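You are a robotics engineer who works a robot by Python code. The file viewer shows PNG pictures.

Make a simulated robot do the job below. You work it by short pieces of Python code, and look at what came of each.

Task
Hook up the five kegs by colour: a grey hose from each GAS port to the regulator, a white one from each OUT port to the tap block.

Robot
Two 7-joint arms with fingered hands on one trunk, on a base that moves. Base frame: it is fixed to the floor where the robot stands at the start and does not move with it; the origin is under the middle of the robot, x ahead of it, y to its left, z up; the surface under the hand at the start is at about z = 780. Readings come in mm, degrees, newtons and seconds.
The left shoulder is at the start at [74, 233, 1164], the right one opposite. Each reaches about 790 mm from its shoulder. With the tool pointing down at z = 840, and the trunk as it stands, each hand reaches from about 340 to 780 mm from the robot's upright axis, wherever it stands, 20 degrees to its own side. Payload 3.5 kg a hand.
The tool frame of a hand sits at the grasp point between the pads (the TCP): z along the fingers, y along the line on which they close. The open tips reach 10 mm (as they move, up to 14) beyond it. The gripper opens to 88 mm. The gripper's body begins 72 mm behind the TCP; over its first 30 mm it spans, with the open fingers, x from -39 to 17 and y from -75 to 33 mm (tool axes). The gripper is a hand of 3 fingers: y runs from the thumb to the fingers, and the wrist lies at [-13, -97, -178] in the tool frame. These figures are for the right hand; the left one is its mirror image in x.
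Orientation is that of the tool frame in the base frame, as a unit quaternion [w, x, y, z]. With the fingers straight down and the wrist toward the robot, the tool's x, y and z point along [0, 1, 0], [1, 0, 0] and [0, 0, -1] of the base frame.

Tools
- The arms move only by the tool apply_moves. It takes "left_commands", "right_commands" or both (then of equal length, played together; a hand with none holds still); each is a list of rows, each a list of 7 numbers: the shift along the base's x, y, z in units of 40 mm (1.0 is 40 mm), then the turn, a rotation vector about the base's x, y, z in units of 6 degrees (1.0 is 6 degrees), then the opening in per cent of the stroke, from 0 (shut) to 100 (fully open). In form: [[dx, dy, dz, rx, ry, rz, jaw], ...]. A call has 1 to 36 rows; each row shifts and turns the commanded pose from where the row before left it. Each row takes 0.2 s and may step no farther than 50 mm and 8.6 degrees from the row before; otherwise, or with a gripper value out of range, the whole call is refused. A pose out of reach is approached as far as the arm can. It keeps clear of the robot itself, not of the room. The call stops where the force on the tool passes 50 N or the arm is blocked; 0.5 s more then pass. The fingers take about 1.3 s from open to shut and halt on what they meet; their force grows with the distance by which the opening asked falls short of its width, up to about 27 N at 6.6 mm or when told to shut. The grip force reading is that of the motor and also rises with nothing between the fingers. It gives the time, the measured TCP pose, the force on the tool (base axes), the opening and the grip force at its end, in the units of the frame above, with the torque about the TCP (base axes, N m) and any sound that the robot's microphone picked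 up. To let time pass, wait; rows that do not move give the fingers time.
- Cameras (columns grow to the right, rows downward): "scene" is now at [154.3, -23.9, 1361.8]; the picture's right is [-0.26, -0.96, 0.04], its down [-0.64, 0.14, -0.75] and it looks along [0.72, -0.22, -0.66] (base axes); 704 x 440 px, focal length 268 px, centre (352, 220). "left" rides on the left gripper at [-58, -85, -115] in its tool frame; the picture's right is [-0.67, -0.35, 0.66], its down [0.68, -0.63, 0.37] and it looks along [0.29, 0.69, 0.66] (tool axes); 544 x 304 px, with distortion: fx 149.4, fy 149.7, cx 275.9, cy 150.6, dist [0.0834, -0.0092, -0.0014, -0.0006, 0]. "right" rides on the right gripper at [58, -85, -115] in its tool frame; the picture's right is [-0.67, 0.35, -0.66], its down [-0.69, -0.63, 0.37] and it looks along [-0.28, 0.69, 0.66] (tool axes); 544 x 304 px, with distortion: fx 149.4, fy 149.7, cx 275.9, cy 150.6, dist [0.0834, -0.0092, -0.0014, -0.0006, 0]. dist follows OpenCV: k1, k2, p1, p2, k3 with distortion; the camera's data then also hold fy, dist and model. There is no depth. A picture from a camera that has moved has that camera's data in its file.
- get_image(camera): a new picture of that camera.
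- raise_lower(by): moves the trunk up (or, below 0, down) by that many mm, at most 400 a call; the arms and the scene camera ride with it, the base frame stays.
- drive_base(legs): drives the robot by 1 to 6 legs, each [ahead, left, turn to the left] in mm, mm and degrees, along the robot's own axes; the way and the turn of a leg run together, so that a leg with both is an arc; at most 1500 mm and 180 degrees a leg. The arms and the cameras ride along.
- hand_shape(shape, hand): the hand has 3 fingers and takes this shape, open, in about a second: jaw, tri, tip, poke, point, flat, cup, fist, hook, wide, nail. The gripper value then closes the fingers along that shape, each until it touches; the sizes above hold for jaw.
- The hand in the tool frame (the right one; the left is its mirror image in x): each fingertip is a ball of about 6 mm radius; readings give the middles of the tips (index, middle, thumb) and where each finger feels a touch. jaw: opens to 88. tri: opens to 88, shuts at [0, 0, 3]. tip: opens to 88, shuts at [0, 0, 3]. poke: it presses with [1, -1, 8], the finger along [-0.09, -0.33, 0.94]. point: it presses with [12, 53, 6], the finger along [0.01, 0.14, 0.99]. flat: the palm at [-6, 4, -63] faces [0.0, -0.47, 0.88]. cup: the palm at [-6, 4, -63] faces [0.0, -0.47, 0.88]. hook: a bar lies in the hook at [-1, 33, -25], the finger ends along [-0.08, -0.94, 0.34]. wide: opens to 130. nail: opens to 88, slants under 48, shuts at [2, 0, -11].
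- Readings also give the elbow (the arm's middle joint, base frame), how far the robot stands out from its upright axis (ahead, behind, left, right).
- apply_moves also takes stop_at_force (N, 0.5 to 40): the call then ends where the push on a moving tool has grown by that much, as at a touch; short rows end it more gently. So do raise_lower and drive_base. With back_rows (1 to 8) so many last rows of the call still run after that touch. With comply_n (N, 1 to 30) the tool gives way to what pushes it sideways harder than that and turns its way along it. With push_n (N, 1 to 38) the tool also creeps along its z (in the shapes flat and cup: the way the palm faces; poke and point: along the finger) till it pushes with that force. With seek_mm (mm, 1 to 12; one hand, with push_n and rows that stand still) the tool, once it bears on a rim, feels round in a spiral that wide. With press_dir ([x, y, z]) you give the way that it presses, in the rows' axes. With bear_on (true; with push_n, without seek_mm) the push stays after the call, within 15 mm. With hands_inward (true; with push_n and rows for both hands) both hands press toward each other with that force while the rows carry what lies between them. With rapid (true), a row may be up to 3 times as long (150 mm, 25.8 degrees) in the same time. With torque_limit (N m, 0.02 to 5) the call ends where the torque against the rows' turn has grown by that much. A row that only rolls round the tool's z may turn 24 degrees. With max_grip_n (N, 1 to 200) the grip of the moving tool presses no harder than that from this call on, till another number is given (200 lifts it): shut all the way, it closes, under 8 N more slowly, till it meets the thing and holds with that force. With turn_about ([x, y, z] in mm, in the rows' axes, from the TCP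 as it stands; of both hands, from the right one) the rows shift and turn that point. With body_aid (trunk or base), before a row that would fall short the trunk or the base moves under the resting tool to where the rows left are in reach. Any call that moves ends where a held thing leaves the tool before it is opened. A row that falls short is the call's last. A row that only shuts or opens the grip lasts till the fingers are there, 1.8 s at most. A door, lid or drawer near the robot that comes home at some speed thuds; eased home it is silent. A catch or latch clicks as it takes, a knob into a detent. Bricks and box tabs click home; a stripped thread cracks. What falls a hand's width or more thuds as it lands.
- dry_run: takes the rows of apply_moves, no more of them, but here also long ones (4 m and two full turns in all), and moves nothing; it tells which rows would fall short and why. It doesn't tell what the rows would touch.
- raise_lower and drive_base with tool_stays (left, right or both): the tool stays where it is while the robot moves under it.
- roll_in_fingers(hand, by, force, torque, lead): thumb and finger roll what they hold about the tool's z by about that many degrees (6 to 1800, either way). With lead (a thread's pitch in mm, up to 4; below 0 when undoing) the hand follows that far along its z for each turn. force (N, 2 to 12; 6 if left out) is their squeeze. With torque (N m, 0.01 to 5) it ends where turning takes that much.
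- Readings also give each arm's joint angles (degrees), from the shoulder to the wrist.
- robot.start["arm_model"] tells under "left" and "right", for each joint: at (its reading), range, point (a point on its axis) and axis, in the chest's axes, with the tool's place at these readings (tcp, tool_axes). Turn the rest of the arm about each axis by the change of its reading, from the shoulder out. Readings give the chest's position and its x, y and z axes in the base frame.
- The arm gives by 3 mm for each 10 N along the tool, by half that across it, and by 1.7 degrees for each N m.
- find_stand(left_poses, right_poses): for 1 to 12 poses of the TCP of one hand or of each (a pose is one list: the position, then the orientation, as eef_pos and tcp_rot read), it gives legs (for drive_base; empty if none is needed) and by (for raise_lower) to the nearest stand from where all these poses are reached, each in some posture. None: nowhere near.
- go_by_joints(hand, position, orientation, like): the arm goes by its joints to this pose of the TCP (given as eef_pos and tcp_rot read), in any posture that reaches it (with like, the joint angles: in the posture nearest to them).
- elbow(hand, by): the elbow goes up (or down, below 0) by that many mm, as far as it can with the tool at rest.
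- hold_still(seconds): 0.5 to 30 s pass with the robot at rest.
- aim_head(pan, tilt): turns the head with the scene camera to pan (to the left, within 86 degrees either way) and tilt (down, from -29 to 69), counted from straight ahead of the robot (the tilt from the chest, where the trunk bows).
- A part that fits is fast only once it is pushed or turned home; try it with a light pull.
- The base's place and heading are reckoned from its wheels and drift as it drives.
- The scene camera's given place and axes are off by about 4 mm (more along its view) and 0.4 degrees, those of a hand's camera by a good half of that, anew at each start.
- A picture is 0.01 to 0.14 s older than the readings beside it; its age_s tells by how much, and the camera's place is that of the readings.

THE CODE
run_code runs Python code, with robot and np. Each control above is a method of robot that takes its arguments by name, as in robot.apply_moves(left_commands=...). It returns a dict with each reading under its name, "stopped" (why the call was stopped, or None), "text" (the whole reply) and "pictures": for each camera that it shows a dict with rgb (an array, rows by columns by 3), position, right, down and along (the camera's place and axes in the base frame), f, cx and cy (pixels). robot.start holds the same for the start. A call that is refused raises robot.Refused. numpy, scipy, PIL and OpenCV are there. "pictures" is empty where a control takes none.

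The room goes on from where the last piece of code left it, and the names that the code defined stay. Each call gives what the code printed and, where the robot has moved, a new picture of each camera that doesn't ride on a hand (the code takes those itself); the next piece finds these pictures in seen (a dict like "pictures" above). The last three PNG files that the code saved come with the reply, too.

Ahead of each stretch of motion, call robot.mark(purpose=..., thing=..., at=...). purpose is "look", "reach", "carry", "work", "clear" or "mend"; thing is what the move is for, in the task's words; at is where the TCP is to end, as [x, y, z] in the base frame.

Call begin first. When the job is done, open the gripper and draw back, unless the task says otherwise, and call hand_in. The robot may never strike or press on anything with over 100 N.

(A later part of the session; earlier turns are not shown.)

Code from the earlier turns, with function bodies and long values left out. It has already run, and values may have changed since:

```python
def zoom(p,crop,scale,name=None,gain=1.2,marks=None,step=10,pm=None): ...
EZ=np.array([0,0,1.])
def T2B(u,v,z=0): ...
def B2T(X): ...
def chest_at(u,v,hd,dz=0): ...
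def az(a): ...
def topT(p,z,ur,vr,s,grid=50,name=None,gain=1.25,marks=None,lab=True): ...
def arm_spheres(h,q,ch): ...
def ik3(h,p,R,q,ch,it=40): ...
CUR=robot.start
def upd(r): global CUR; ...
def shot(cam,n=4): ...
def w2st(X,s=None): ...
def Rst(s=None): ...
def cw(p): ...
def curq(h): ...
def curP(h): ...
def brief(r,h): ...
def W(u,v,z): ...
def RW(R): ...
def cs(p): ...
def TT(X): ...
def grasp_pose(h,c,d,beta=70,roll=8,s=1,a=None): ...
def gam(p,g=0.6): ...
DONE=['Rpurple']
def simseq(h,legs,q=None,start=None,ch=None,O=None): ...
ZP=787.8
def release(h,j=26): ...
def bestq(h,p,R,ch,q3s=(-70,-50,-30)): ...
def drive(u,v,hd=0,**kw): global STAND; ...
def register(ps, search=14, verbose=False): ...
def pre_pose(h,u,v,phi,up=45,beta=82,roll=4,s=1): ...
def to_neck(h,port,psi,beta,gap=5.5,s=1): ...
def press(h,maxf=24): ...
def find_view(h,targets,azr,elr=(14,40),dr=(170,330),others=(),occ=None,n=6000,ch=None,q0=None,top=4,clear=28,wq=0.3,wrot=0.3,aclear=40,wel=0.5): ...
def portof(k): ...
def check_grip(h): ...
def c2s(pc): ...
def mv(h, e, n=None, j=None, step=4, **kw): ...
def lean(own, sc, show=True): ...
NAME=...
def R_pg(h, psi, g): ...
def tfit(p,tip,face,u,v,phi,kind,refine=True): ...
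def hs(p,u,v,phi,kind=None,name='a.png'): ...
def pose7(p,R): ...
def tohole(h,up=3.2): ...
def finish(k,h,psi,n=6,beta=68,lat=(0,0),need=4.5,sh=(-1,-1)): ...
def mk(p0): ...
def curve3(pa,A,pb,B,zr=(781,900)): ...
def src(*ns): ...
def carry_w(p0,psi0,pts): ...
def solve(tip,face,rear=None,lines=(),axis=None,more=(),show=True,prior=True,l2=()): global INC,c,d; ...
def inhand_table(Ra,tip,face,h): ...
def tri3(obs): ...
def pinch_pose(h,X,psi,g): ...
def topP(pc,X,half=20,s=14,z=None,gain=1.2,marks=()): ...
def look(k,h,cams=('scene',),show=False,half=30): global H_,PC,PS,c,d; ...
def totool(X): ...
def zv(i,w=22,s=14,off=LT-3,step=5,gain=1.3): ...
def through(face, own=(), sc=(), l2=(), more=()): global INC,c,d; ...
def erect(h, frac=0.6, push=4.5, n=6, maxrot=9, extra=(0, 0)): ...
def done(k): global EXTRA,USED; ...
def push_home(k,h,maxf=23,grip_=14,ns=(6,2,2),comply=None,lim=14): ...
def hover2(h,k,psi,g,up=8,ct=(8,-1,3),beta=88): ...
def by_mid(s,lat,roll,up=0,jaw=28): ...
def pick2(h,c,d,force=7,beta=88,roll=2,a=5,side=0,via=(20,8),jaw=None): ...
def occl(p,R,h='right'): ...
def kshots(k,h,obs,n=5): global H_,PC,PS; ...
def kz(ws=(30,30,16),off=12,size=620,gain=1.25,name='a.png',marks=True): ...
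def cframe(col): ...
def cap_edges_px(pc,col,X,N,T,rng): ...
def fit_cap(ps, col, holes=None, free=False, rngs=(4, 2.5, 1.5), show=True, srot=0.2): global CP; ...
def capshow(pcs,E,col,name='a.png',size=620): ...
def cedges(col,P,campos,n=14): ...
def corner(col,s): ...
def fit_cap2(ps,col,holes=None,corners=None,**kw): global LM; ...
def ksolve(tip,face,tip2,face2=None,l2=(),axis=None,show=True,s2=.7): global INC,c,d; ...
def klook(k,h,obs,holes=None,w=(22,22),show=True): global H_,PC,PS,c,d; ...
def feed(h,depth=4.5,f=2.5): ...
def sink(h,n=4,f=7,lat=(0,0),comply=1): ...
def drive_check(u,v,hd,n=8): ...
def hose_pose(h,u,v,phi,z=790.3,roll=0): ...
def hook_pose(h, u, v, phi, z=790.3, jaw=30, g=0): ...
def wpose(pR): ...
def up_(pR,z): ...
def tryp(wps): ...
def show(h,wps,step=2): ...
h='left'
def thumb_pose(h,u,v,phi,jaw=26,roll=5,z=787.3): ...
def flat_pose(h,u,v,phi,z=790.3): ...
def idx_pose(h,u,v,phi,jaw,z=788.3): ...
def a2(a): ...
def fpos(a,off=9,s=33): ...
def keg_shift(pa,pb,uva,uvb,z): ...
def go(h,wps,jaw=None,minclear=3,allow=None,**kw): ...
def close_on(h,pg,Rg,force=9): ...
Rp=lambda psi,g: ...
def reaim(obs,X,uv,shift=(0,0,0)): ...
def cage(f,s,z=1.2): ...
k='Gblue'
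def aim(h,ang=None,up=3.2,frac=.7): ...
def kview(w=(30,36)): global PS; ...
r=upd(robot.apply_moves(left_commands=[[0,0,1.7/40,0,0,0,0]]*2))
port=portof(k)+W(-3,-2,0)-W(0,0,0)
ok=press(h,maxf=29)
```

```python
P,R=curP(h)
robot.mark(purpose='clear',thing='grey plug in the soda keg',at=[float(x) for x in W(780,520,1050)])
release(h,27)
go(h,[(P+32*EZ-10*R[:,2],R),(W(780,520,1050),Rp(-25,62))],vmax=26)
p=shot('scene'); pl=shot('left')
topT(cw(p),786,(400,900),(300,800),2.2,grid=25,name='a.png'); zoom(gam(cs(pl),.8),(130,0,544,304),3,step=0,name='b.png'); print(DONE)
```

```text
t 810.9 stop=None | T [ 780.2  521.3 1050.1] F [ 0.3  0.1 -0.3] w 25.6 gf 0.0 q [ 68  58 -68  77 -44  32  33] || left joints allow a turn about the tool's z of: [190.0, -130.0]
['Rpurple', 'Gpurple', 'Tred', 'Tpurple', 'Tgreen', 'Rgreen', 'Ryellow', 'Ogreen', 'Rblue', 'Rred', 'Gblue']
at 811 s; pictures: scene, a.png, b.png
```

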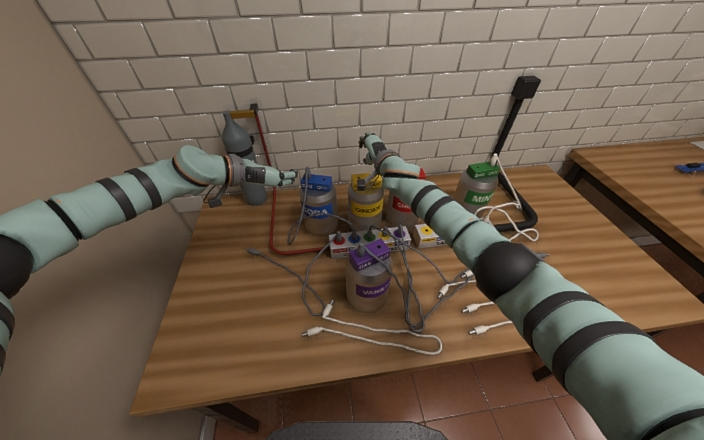

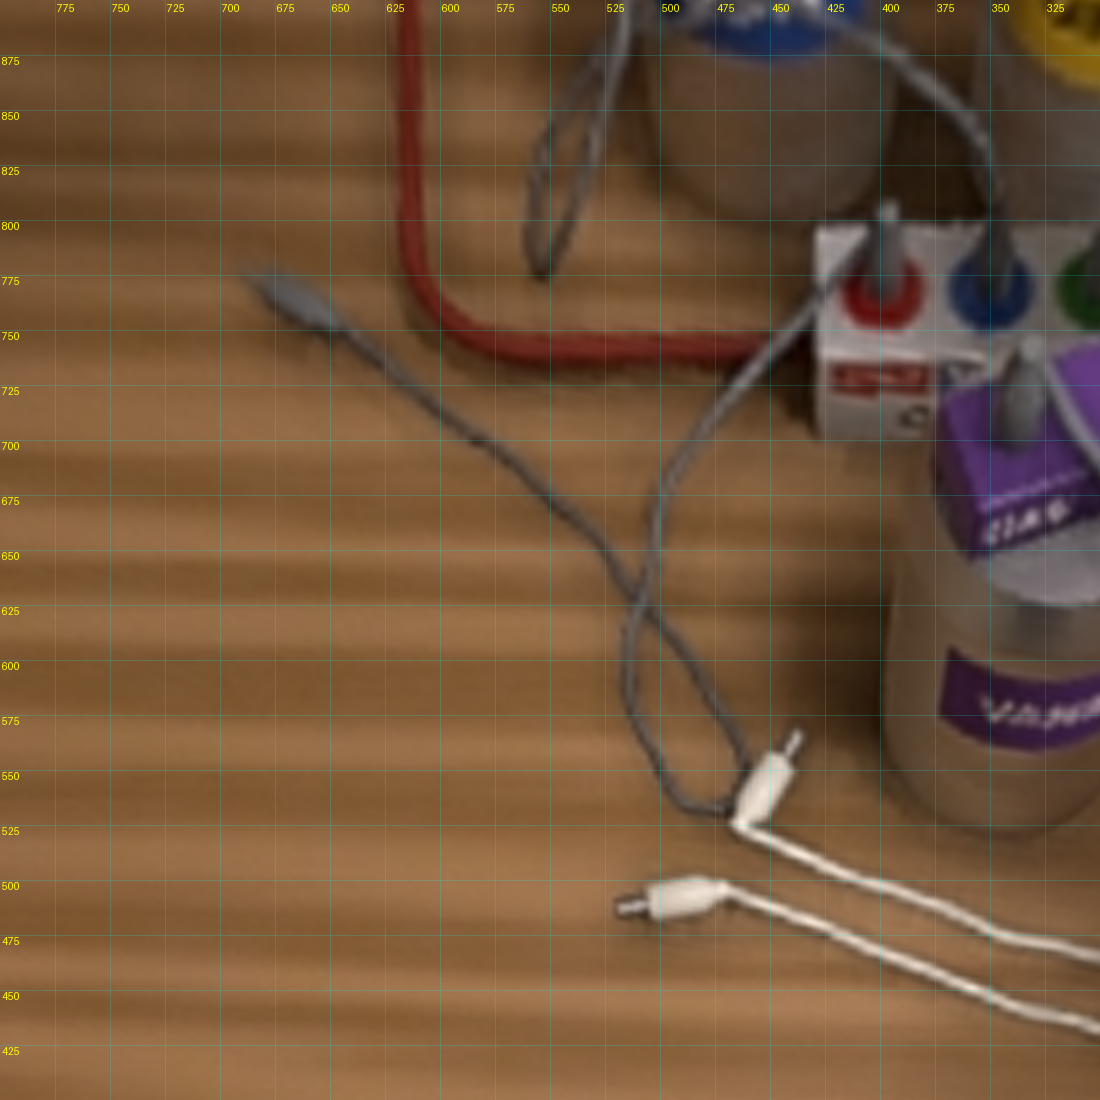

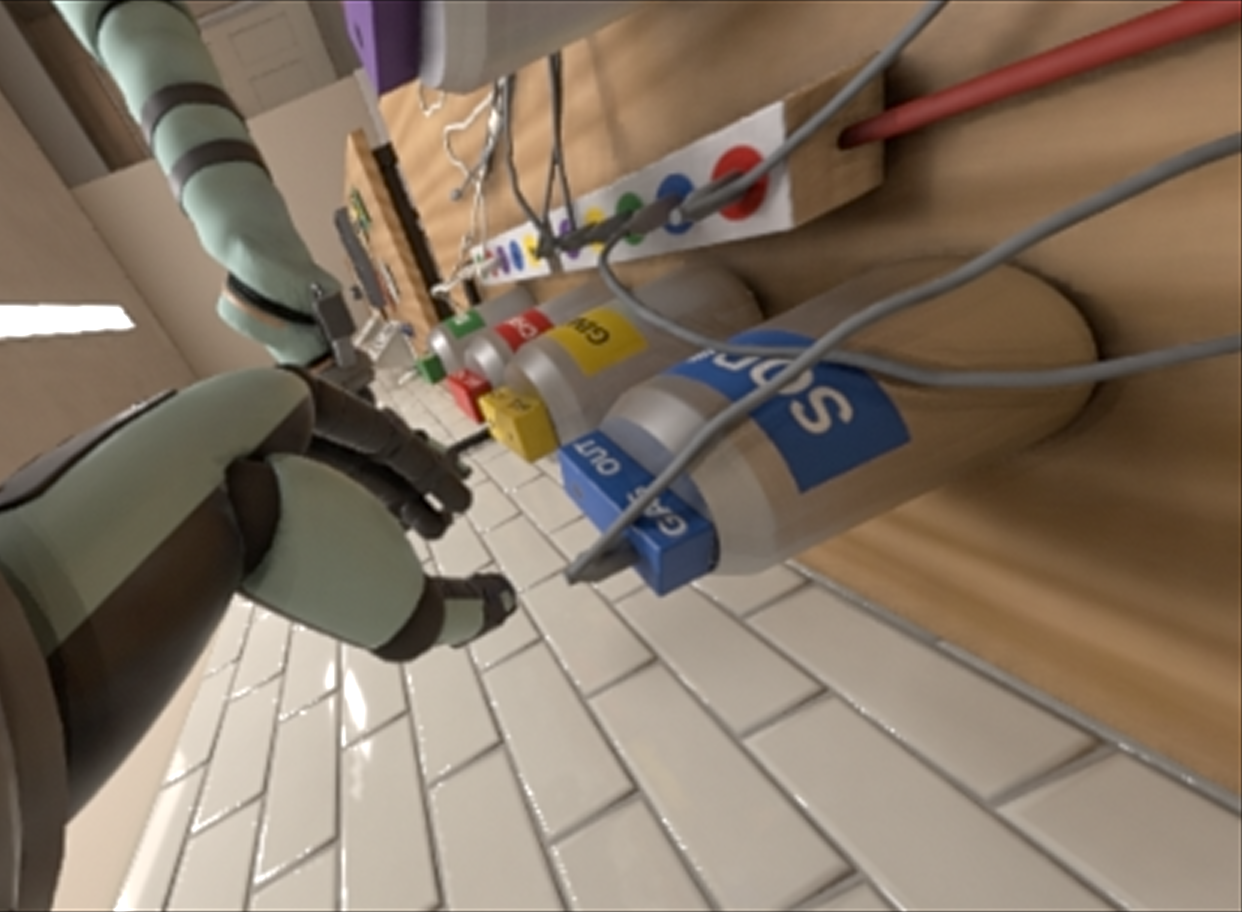

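```python
k='Gred'
pg,Rg,_,_=grasp_pose(h,W(763,668,ZP),Rst().T@az(55),beta=88,roll=2,a=11); hv=hover2(h,k,-10,80,ct=(8,0,3),up=9)
print(robot.find_stand(left_poses=[pose7(pg,Rg),pose7(pg+35*EZ,Rg),pose7(*hv)])['text'])
for base in ((115,440,-8),(120,440,-20),(120,460,-28),(120,420,-28)):
    for dz in (0,-60):
        ch=chest_at(*base,dz=dz); print(base,dz,B2T(ch[0]).round(0))
        print('   pick',[x for x in bestq(h,T2B(*TT(pg)),Rst()@Rg,ch,q3s=(-120,-100,-80))])
        print('   hover',[x for x in bestq(h,T2B(*TT(hv[0])),Rst()@hv[1],ch,q3s=(-100,-70))])
```

```text
legs: [[150.0, 0.0, 0.0]]
by: -200.0
(115, 440, -8) 0 [ 134.  438. 1148.]
   pick []
   hover ['[99, 3, -100, 27, 123, 9, -98] m24 c38', '[99, 3, -100, 27, -53, -9, 86] m24 c38', '[92, 2, -70, 26, -176, 3, 172] m-12 c35', '[91, 2, -70, 26, 1, -3, -3] m24 c34']
(115, 440, -8) -60 [ 134.  438. 1088.]
   pick []
   hover ['[105, 8, -100, 35, 163, 7, -134] m0 c38', '[105, 8, -100, 35, -14, -7, 50] m31 c38', '[96, 7, -70, 35, -146, 10, 142] m17 c31', '[96, 7, -70, 35, 39, -10, -33] m30 c31']
(120, 440, -20) 0 [ 138.  434. 1148.]
   pick []
   hover ['[97, 31, -100, 63, 157, 29, -144] m7 c38', '[97, 31, -100, 63, -9, -29, 51] m47 c38', '[82, 29, -70, 63, 171, 26, 175] m-6 c38', '[82, 29, -70, 63, 4, -26, 8] m52 c38']
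(120, 440, -20) -60 [ 138.  434. 1088.]
   pick ['[89, 45, -120, 36, -103, 125, -58] m27 c21', '[89, 45, -120, 36, 165, -125, -150] m-1 c21', '[83, 47, -100, 37, -125, 134, -61] m29 c21', '[83, 47, -100, 37, 155, -134, -141] m9 c21', '[77, 47, -80, 37, -150, 146, -69] m13 c21', '[77, 47, -80, 37, 147, -146, -132] m17 c21']
   hover ['[104, 34, -100, 67, 170, 27, -152] m-5 c38', '[104, 34, -100, 67, 3, -27, 41] m47 c38', '[88, 33, -70, 67, -176, 28, 164] m-11 c38', '[88, 33, -70, 67, 19, -28, -1] m55 c38']
(120, 460, -28) 0 [ 137.  452. 1148.]
   pick ['[82, 52, -120, 43, -94, 112, -46] m27 c21', '[82, 52, -120, 43, 160, -112, -153] m4 c21', '[75, 55, -100, 43, -114, 121, -48] m40 c21', '[75, 55, -100, 43, 149, -121, -145] m14 c21', '[68, 55, -80, 43, -135, 131, -53] m28 c21', '[68, 55, -80, 43, 140, -131, -137] m23 c21']
   hover ['[96, 41, -100, 72, 158, 36, -149] m5 c38', '[96, 41, -100, 72, -3, -36, 49] m47 c38', '[79, 40, -70, 72, 168, 33, 176] m-4 c38', '[79, 40, -70, 72, 4, -33, 13] m62 c38']
(120, 460, -28) -60 [ 137.  452. 1088.]
   pick ['[90, 60, -120, 53, -98, 118, -45] m27 c21', '[90, 60, -120, 53, 161, -118, -146] m3 c21', '[81, 62, -100, 53, -118, 128, -49] m35 c21', '[81, 62, -100, 54, 154, -128, -137] m10 c21', '[72, 62, -80, 53, -139, 141, -56] m23 c21', '[72, 62, -80, 53, 150, -141, -127] m14 c21']
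   hover ['[102, 44, -100, 75, 170, 34, -157] m-5 c38', '[102, 44, -100, 75, 7, -34, 41] m47 c38', '[85, 43, -70, 75, 180, 35, 168] m-15 c38', '[85, 43, -70, 75, 18, -35, 5] m65 c38']
(120, 420, -28) 0 [ 137.  412. 1148.]
   pick ['[80, 57, -120, 44, -94, 110, -48] m27 c21', '[80, 57, -120, 44, 157, -110, -157] m6 c21', '[73, 59, -100, 44, -114, 119, -50] m42 c21', '[73, 59, -100, 44, 147, -119, -149] m17 c21', '[66, 59, -80, 44, -134, 129, -55] m29 c21', '[66, 59, -80, 44, 139, -129, -142] m25 c21']
   hover ['[95, 49, -100, 81, 155, 37, -149] m9 c38', '[95, 49, -100, 81, -6, -38, 51] m47 c38', '[77, 47, -70, 81, 167, 34, 178] m-6 c38', '[77, 47, -70, 81, 4, -34, 15] m63 c38']
(120, 420, -28) -60 [ 137.  412. 1088.]
   pick ['[88, 64, -120, 54, -100, 116, -48] m27 c21', '[88, 64, -120, 54, 158, -116, -150] m6 c21', '[79, 66, -100, 55, -118, 126, -51] m37 c21', '[79, 66, -100, 55, 151, -126, -142] m12 c21', '[70, 66, -80, 55, -138, 138, -58] m25 c21', '[70, 66, -80, 54, 147, -138, -132] m16 c21']
   hover ['[102, 52, -100, 83, 166, 35, -156] m-2 c38', '[102, 52, -100, 83, 4, -35, 42] m47 c38', '[83, 50, -70, 83, 179, 35, 169] m-14 c38', '[83, 50, -70, 83, 17, -36, 8] m60 c38']
at 811 s; pictures: scene
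```

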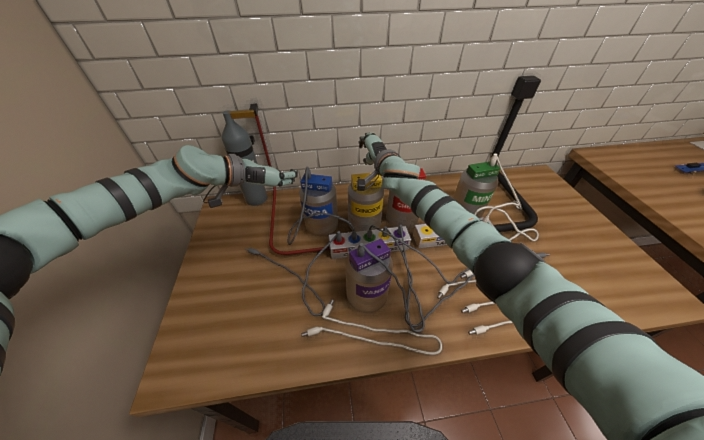

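```python
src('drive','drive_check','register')
b2=(118,425,-27); chw=chest_at(*b2); ch2=(w2st(chw[0]),Rst().T@chw[1])
q,ok=ik3('left',hv[0],hv[1],[79,40,-70,72,4,-33,13],ch2); print(q.round(0),ok); SL=arm_spheres('left',q,ch2)[0]; O=occl(hv[0],hv[1],'left'); Hh=portof(k)
vs=find_view('right',[Hh+2*EZ,Hh+12*EZ],(-150,-95),elr=(14,30),dr=(150,320),others=[SL],occ=[O,O],aclear=35,top=6,ch=ch2)
```

```text
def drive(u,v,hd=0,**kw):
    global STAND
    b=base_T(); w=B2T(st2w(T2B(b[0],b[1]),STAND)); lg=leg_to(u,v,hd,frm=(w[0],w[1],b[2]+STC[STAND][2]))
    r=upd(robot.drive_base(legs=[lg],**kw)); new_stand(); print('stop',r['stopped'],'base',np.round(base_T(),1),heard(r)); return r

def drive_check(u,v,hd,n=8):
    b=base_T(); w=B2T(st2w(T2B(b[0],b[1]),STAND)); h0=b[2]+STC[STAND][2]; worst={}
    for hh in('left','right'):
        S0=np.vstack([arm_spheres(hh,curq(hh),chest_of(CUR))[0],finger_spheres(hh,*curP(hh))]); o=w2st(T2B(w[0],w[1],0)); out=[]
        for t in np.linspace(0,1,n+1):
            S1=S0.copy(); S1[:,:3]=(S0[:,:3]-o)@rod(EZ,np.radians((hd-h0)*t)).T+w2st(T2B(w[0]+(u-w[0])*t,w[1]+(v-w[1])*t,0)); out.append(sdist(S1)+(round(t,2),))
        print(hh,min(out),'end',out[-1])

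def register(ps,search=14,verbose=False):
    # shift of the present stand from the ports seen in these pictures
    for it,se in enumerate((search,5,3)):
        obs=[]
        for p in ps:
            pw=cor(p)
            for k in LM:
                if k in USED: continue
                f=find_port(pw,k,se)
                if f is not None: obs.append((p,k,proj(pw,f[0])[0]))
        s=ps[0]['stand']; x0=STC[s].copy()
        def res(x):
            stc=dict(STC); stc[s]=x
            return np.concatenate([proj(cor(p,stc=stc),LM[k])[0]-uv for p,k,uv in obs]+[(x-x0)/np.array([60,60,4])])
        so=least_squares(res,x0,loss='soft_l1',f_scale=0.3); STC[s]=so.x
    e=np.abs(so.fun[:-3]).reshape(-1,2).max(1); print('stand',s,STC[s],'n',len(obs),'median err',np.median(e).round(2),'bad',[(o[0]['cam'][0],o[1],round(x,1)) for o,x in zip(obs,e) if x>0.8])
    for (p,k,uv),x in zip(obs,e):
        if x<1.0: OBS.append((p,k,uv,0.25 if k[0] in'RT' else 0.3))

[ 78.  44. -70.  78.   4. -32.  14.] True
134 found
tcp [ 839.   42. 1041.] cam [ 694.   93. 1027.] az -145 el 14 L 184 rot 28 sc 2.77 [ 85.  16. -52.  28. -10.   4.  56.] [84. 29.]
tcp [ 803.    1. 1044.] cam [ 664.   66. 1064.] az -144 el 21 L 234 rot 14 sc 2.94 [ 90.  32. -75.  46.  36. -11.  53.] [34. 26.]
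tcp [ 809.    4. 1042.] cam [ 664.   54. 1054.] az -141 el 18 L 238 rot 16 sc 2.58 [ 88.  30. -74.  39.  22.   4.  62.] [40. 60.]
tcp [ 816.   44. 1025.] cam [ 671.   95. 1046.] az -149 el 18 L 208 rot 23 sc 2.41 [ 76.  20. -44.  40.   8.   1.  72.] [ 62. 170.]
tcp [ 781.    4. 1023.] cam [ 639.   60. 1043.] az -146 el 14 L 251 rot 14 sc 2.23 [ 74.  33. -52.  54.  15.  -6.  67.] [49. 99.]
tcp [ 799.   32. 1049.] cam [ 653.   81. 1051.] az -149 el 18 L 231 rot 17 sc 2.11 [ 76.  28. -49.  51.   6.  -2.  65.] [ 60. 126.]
at 811 s; pictures: none, as the robot has not moved
```

```python
pp=pre_pose(h,763,668,55,up=32,beta=88,roll=2)
robot.mark(purpose='reach',thing='grey cherry hose, free plug',at=[float(x) for x in pp[0]-32*EZ])
wps=[(W(735,590,1030),Rp(-45,48)),(W(720,660,965),Rp(-75,32))]
show(h,wps,3); drive_check(*b2)
go(h,wps,jaw=26)
```

```text
0 [ 780.  521. 1050.] [ 68.  58. -68.  76. -44.  32.  32.] 0.0 (63, 'lwall', 16) elbow [ 448.  829. 1194.]
3 [ 752.  565. 1037.] [ 70.  60. -70.  68. -46.  60.  19.] 0.0 (55, 'lwall', 16) elbow [ 444.  837. 1206.]
6 [ 730.  616. 1006.] [ 76.  53. -81.  44. -59.  99.  -8.] 0.0 (96, 'lwall', 16) elbow [ 468.  796. 1209.]
9 [721. 656. 969.] [ 81.  43. -98.  24. -67. 123. -36.] 0.09 (145, 'lwall', 8) elbow [ 486.  743. 1206.]
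10 [720. 660. 965.] [  82.   42. -100.   24.  -67.  123.  -38.] 0.1 (147, 'lwall', 8) elbow [ 486.  741. 1207.]
left (60, 'lwall', 16, np.float64(0.0)) end (67, 'yellow', 29, np.float64(1.0))
right (42, 'red', 29, np.float64(0.38)) end (85, 'green', 20, np.float64(1.0))
10 rows {'qend': array([  82.,   42., -100.,   24.,  -67.,  123.,  -38.]), 'err': 0.102, 'marg': 18, 'clear': (55, 'lwall', 16)} left hand would fall short: row 8, 9, 10 (row 8: the arm is stretched; short by 12.0 mm and 4.0 degrees; the last pose is in reach with the trunk moved by -200.0 mm; with body_aid the robot looks for a place from which the rows are in reach)
Traceback (most recent call last):
  File "code419", line 5, in <module>
    go(h,wps,jaw=26)
    ~~^^^^^^^^^^^^^^
  File "code349", line 14, in go
    return _go(h,wps,jaw,**kw)
  File "code16", line 52, in go
    if not ok: raise RuntimeError('not in reach')
               ^^^^^^^^^^^^^^^^^^^^^^^^^^^^^^^^^^
RuntimeError: not in reach
at 811 s; pictures: scene
```

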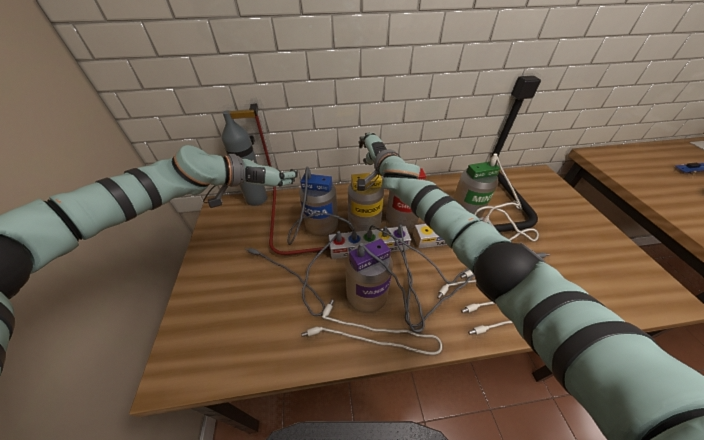

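```python
drive(*b2,tool_stays='left')
r=upd(robot.raise_lower(by=-70,tool_stays='both')); print(r['stopped'],CUR['chest position'])
p=shot('scene'); register([p]); print(TT(curP('left')[0]),TT(curP('right')[0]),curq('left').round(0),curq('right').round(0))
topT(cw(p),786,(400,900),(-100,800),1.8,grid=50,name='a.png')
```

```text
stop None base [115.5 419.8 -27.5] []
None [263.4, 342.2, 1155.8]
stand 8 [ 5.26 15.28  0.23] n 8 median err 0.13 bad []
[ 782.   522.5 1051.4] [ 786.    54.5 1035.8] [ 39. 102. -42. 105. -21.  25.  29.] [ 71.  23. -42.  61.   9. -33.  67.]
at 816 s; pictures: scene, a.png
```

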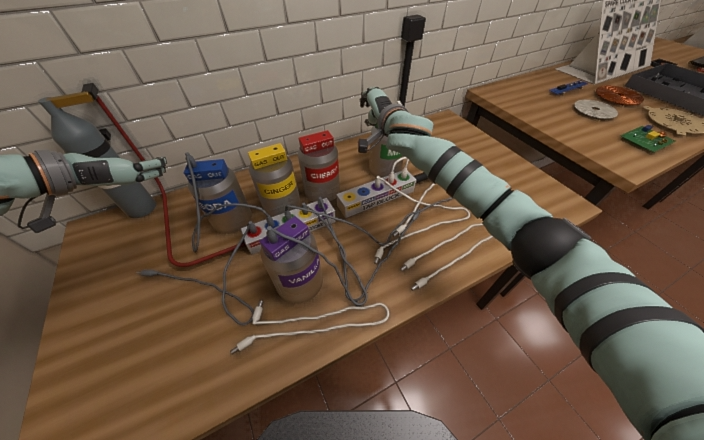

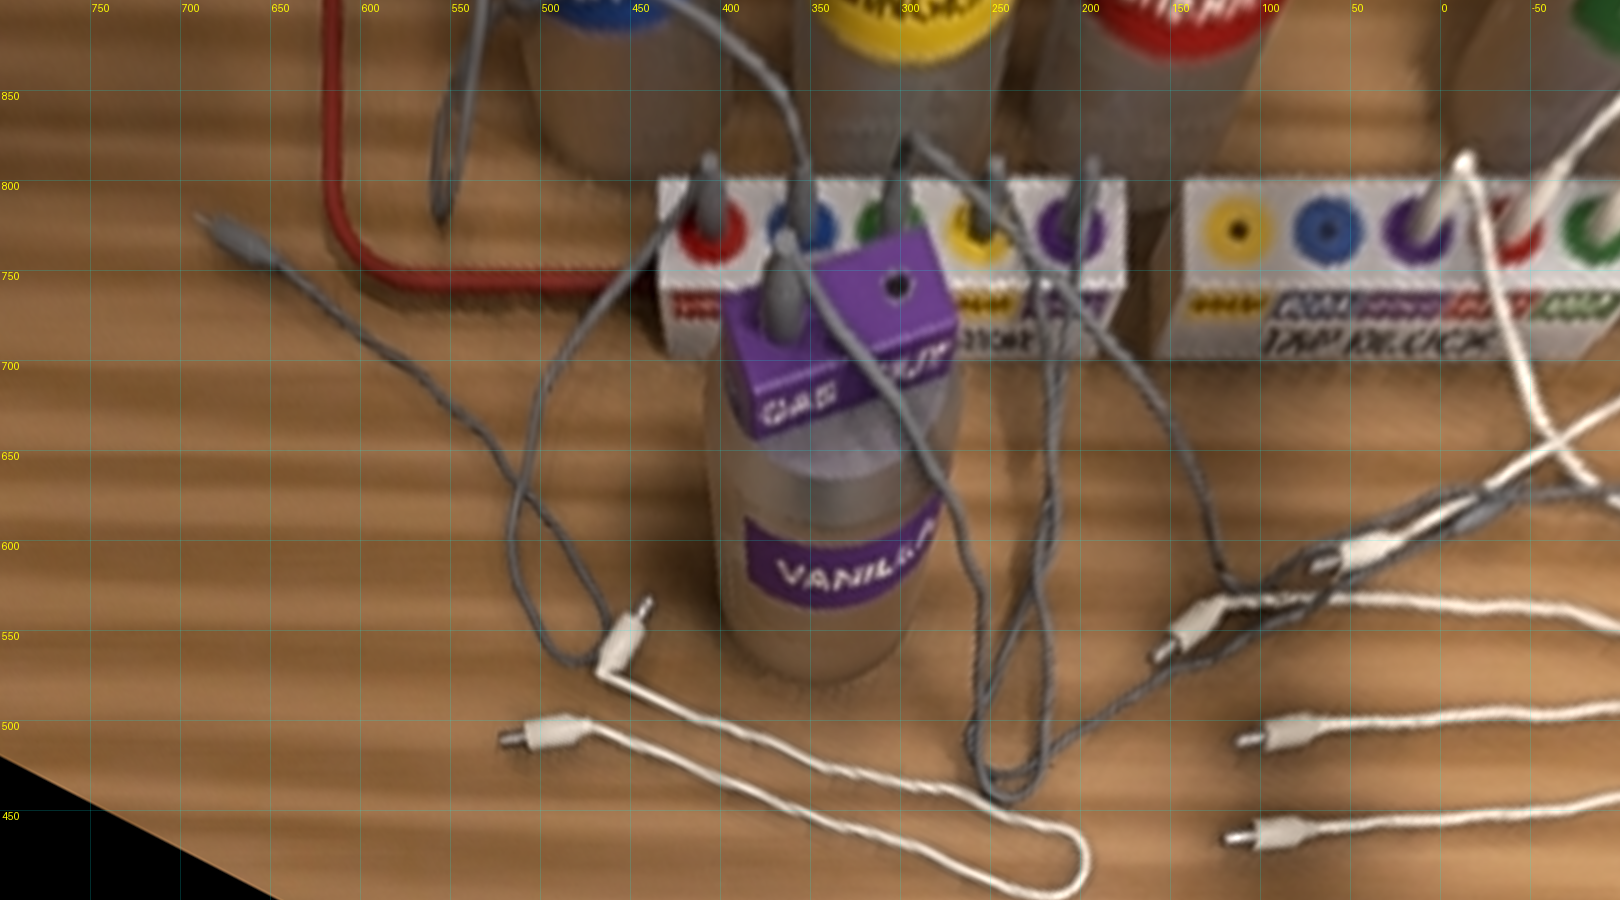

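```python
pp=pre_pose(h,763,668,55,up=32,beta=88,roll=2); print(TT(np.array(CUR['left_elbow'])))
wps=[(W(745,590,1020),Rp(-48,46)),(W(740,655,930),Rp(-88,22)),(pp[0]+30*EZ,RW(R_pg(h,-120,2))),pp]
show(h,wps,2); go(h,wps,jaw=26,dry=True)
```

```text
[ 462.8  851.7 1213.4]
0 [ 782.  522. 1051.] [ 41. 101. -43. 104. -23.  26.  30.] 0.0 (42, 'lwall', 16) elbow [ 469.  850. 1209.]
2 [ 770.  544. 1042.] [ 40. 102. -43.  98. -26.  42.  23.] 0.0 (40, 'lwall', 16) elbow [ 466.  852. 1213.]
4 [ 752.  579. 1024.] [ 42. 100. -46.  88. -38.  68.  15.] 0.0 (44, 'lwall', 16) elbow [ 472.  848. 1206.]
6 [ 744.  604. 1000.] [ 49.  94. -50.  77. -56.  93.   4.] 0.0 (59, 'lwall', 16) elbow [ 493.  833. 1185.]
8 [742. 625. 972.] [ 57.  86. -57.  65. -76. 115. -12.] 0.0 (86, 'lwall', 16) elbow [ 520.  806. 1168.]
10 [741. 645. 944.] [ 66.  79. -69.  53. -94. 133. -33.] 0.0 (87, 'co2', 8) elbow [ 545.  771. 1160.]
12 [745. 657. 914.] [  73.   72.  -81.   45. -108.  141.  -50.] 0.0 (64, 'co2', 8) elbow [ 565.  734. 1153.]
14 [753. 662. 884.] [  75.   66.  -88.   42. -116.  138.  -57.] 0.0 (59, 'co2', 8) elbow [ 576.  704. 1143.]
16 [760. 666. 850.] [  75.   60.  -92.   40. -122.  132.  -58.] 0.0 (61, 'co2', 9) elbow [ 581.  679. 1126.]
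18 [762. 667. 822.] [  73.   56.  -93.   39. -125.  128.  -58.] 0.0 (48, 'rpipe', 2) elbow [ 581.  664. 1109.]
18 rows {'qend': array([  73.,   56.,  -93.,   39., -125.,  128.,  -58.]), 'err': 0.0, 'marg': 23, 'clear': (40, 'lwall', 16)} every row is in reach
at 816 s; pictures: scene
```

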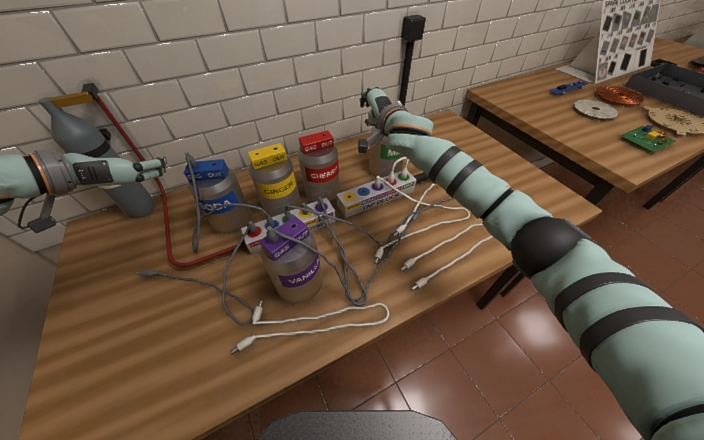

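```python
go(h,wps,jaw=26)
pl=shot('left'); hs(pl,763,668,55,name='a.png')
```

```text
t 819.9 stop=None | T [762.9 665.3 820.6] F [ 0.9 -0.4  0. ] w 22.7 gf 0.0 q [  74   58  -93   43 -124  127  -55] || left joints allow a turn about the tool's z of: [170.0, -20.0]
at 820 s; pictures: scene, a.png
```

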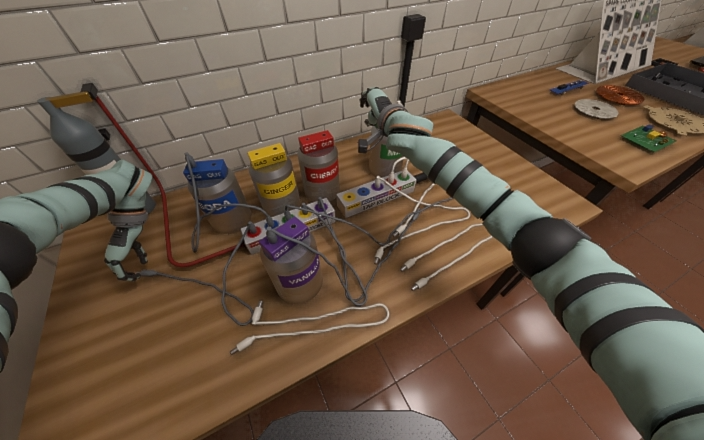

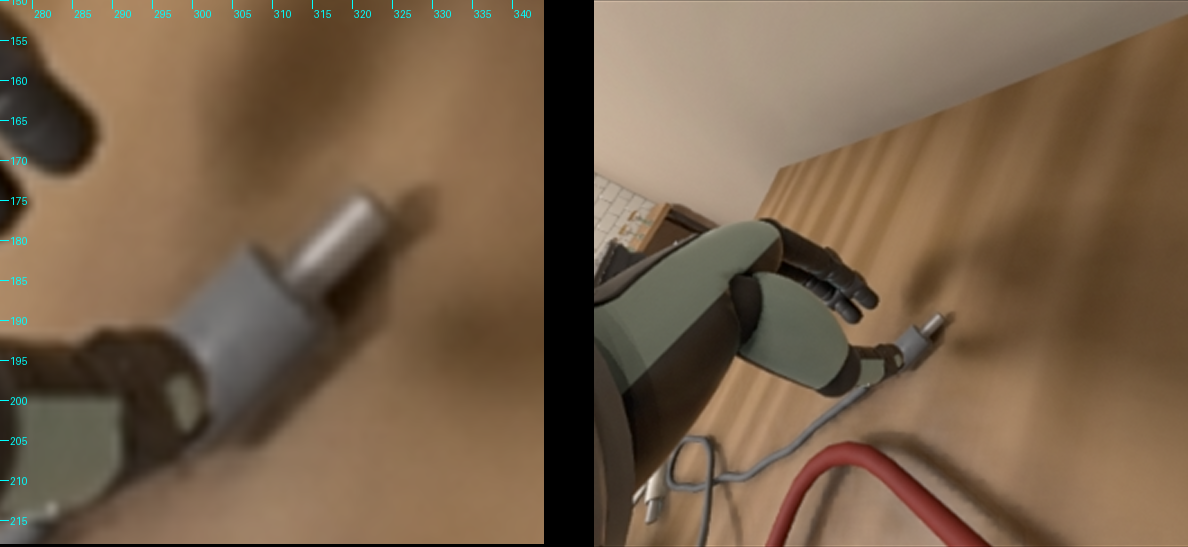

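```python
c,d=tfit(pl,(322,176.3),(311.5,186),763,668,55,'g')
pg,Rg=pick2(h,c,d,a=11,via=(18,7),force=9)
pl=shot('left',8); zoom(gam(cs(pl),.8),(262,140,332,210),11,step=5,name='a.png')
```

```text
res [ 0.3 -0.3 -0.4  0.3]
[763.1 662.2 787.8] (58.8, 0.0)
fit [(37, 0.3)] sd [0.5 0.4 0.7 1.7 1.4]
plug [762.9 662.3 787.9] (55.9, -0.0)
t 821.0 stop=None | T [756.3 657.1 797.3] F [ 0.  -0.6  0. ] w 22.7 gf 0.2 q [  71   55  -92   40 -123  125  -53] || left joints allow a turn about the tool's z of: [290.0, -20.0]
t 822.6 stop=stopped in row 6 (left hand): the force on the tool changed by as much as was asked; the commanded pose now lies on the row's line, as far along as the tool got | T [757.3 656.  790.1] F [ 0.5 -0.3  0.6] w 22.7 gf 0.1 q [  71   53  -92   36 -122  125  -54] || left joints allow a turn about the tool's z of: [280.0, -10.0] ; stopped in row 6 (left hand): the force on the tool changed by as much as was asked; the commanded pose now lies on the row's line, as far along as the tool got
off [-0.18  1.   -0.37]
t 824.4 stop=None | T [757.5 655.6 789.7] F [-0.3 -1.   2.4] w 8.8 gf 9.1 q [  71   52  -92   36 -122  125  -54] || left_mean force: [0.69, -0.54, 3.18] ; left_touch: [[-4.5, 5.8, 3.7], [7.8, 3.0, 2.7], [-1.0, -10.4, 4.5]] ; right_mean force: [-0.13, 0.17, 0.07] ; left joints allow a turn about the tool's z of: [280.0, -10.0]
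off [ 0.09  0.57 -0.77] [[-4.3, 10.5, 3.6], [8.8, 6.8, 3.0], [0.3, -13.0, 1.5]]
at 824 s; pictures: scene, a.png
```

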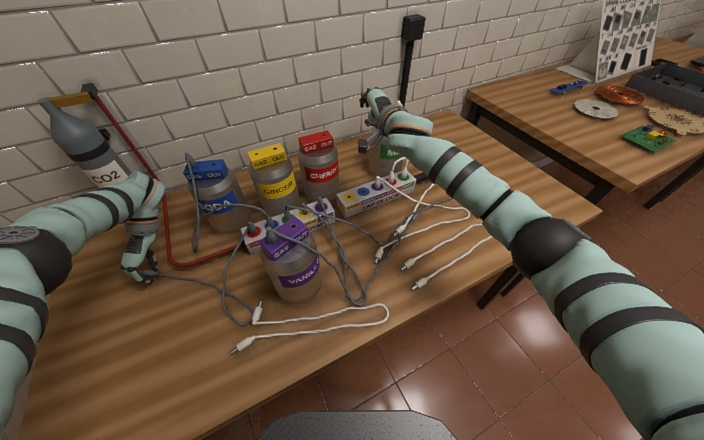

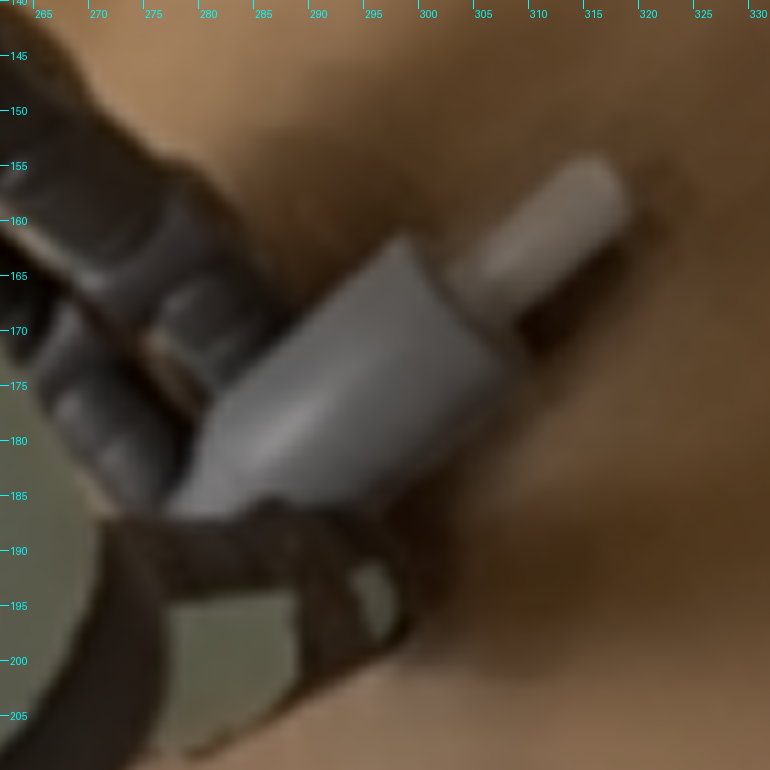

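```python
check_grip.__doc__; P,R=curP(h); k='Gred'; hv=hover2(h,k,-10,84,ct=(9,0,3),up=9); print(TT(hv[0]))
w1=[(P+25*EZ+Rst().T@az(-160)*12,R),(W(660,640,880),Rp(-105,14)),(W(590,570,960),Rp(-68,36)),(W(615,470,1030),Rp(-28,58))]
w2=[(W(700,365,1055),Rp(-16,72)),(W(800,235,1045),Rp(-10,81)),(hv[0]+6*EZ+Rst().T@az(150)*15,hv[1]),hv]
simseq(h,[('a',w1),('b',w2)])
robot.mark(purpose='carry',thing='grey hose plug to the cherry keg, GAS port',at=[float(x) for x in hv[0]])
go(h,w1,vmax=28); print(CUR['left_fingertips'])
p=shot('scene'); pl=shot('left')
zoom(cs(p),(100,130,380,360),4,step=0,name='a.png'); zoom(gam(cs(pl),.8),(130,0,544,304),3,step=0,name='b.png')
```

```text
[ 840.5  195.8 1021.3]
a 18 {'qend': array([ 74., 113., -84., 142.,   6.,  -4.,  18.]), 'err': 0.0, 'marg': 2, 'clear': (29, 'lwall', 16)}
b 11 {'qend': array([ 80.,  43., -79.,  74., -10., -34.,  31.]), 'err': 0.0, 'marg': 3, 'clear': (35, 'lwall', 16)}
t 829.5 stop=None | T [ 613.7  470.5 1028.3] F [ 0.5 -0.1 -0.6] w 9.0 gf 9.4 q [ 73 114 -83 142   4  -3  20] || left_touch: [[-3.8, 5.0, 2.0], [5.4, 2.0, 4.8], [-1.1, -9.2, 1.9]] ; left joints allow a turn about the tool's z of: [0.0, 0.0]
[[-5.5, 8.8, 2.5], [8.7, 6.3, 2.8], [0.3, -13.0, 1.5]]
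at 831 s; pictures: scene, a.png, b.png
```

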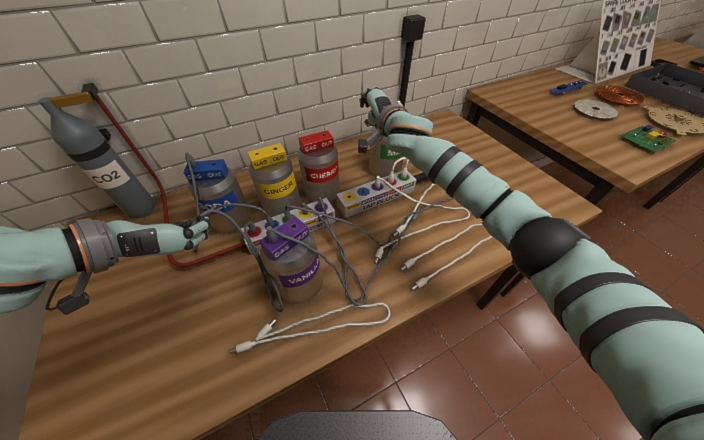

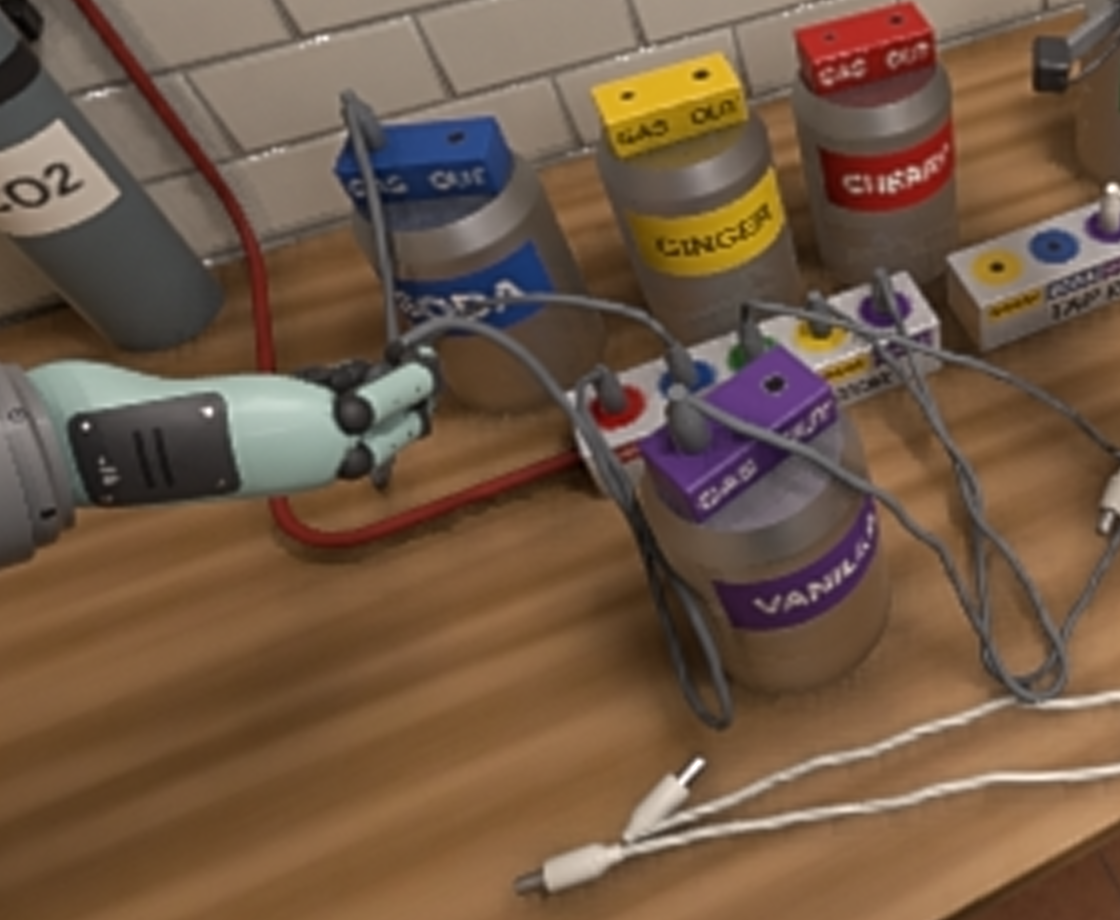

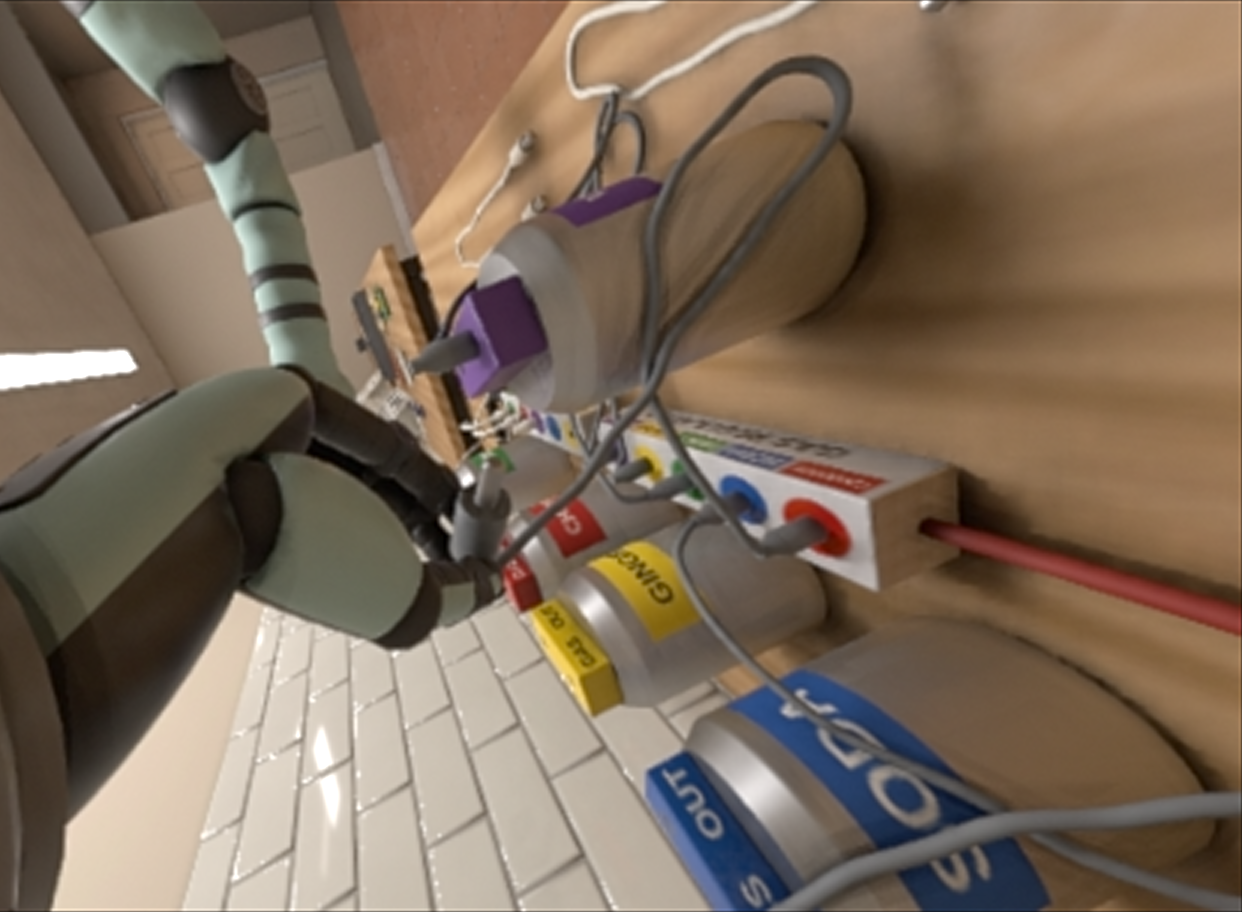

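```python
pl=shot('left'); ps=shot('scene'); pr=shot('right')
import PIL.Image as I_
I_.fromarray(ps['rgb']).resize((1408,880),I_.LANCZOS).save('a.png')
I_.fromarray(pl['rgb']).resize((1632,912),I_.LANCZOS).save('b.png')
I_.fromarray(pr['rgb']).resize((1088,608),I_.LANCZOS).save('c.png')
print(CUR['left'] if 'left' in CUR else CUR.keys())
```

```text
Traceback (most recent call last):
  File "code426", line 3, in <module>
    I_.fromarray(ps['rgb']).resize((1408,880),I_.LANCZOS).save('a.png')
    ~~~~~~~~~~~~^^^^^^^^^^^
TypeError: Cannot handle this data type: (1, 1, 3), <f4
at 831 s; pictures: none, as the robot has not moved
```

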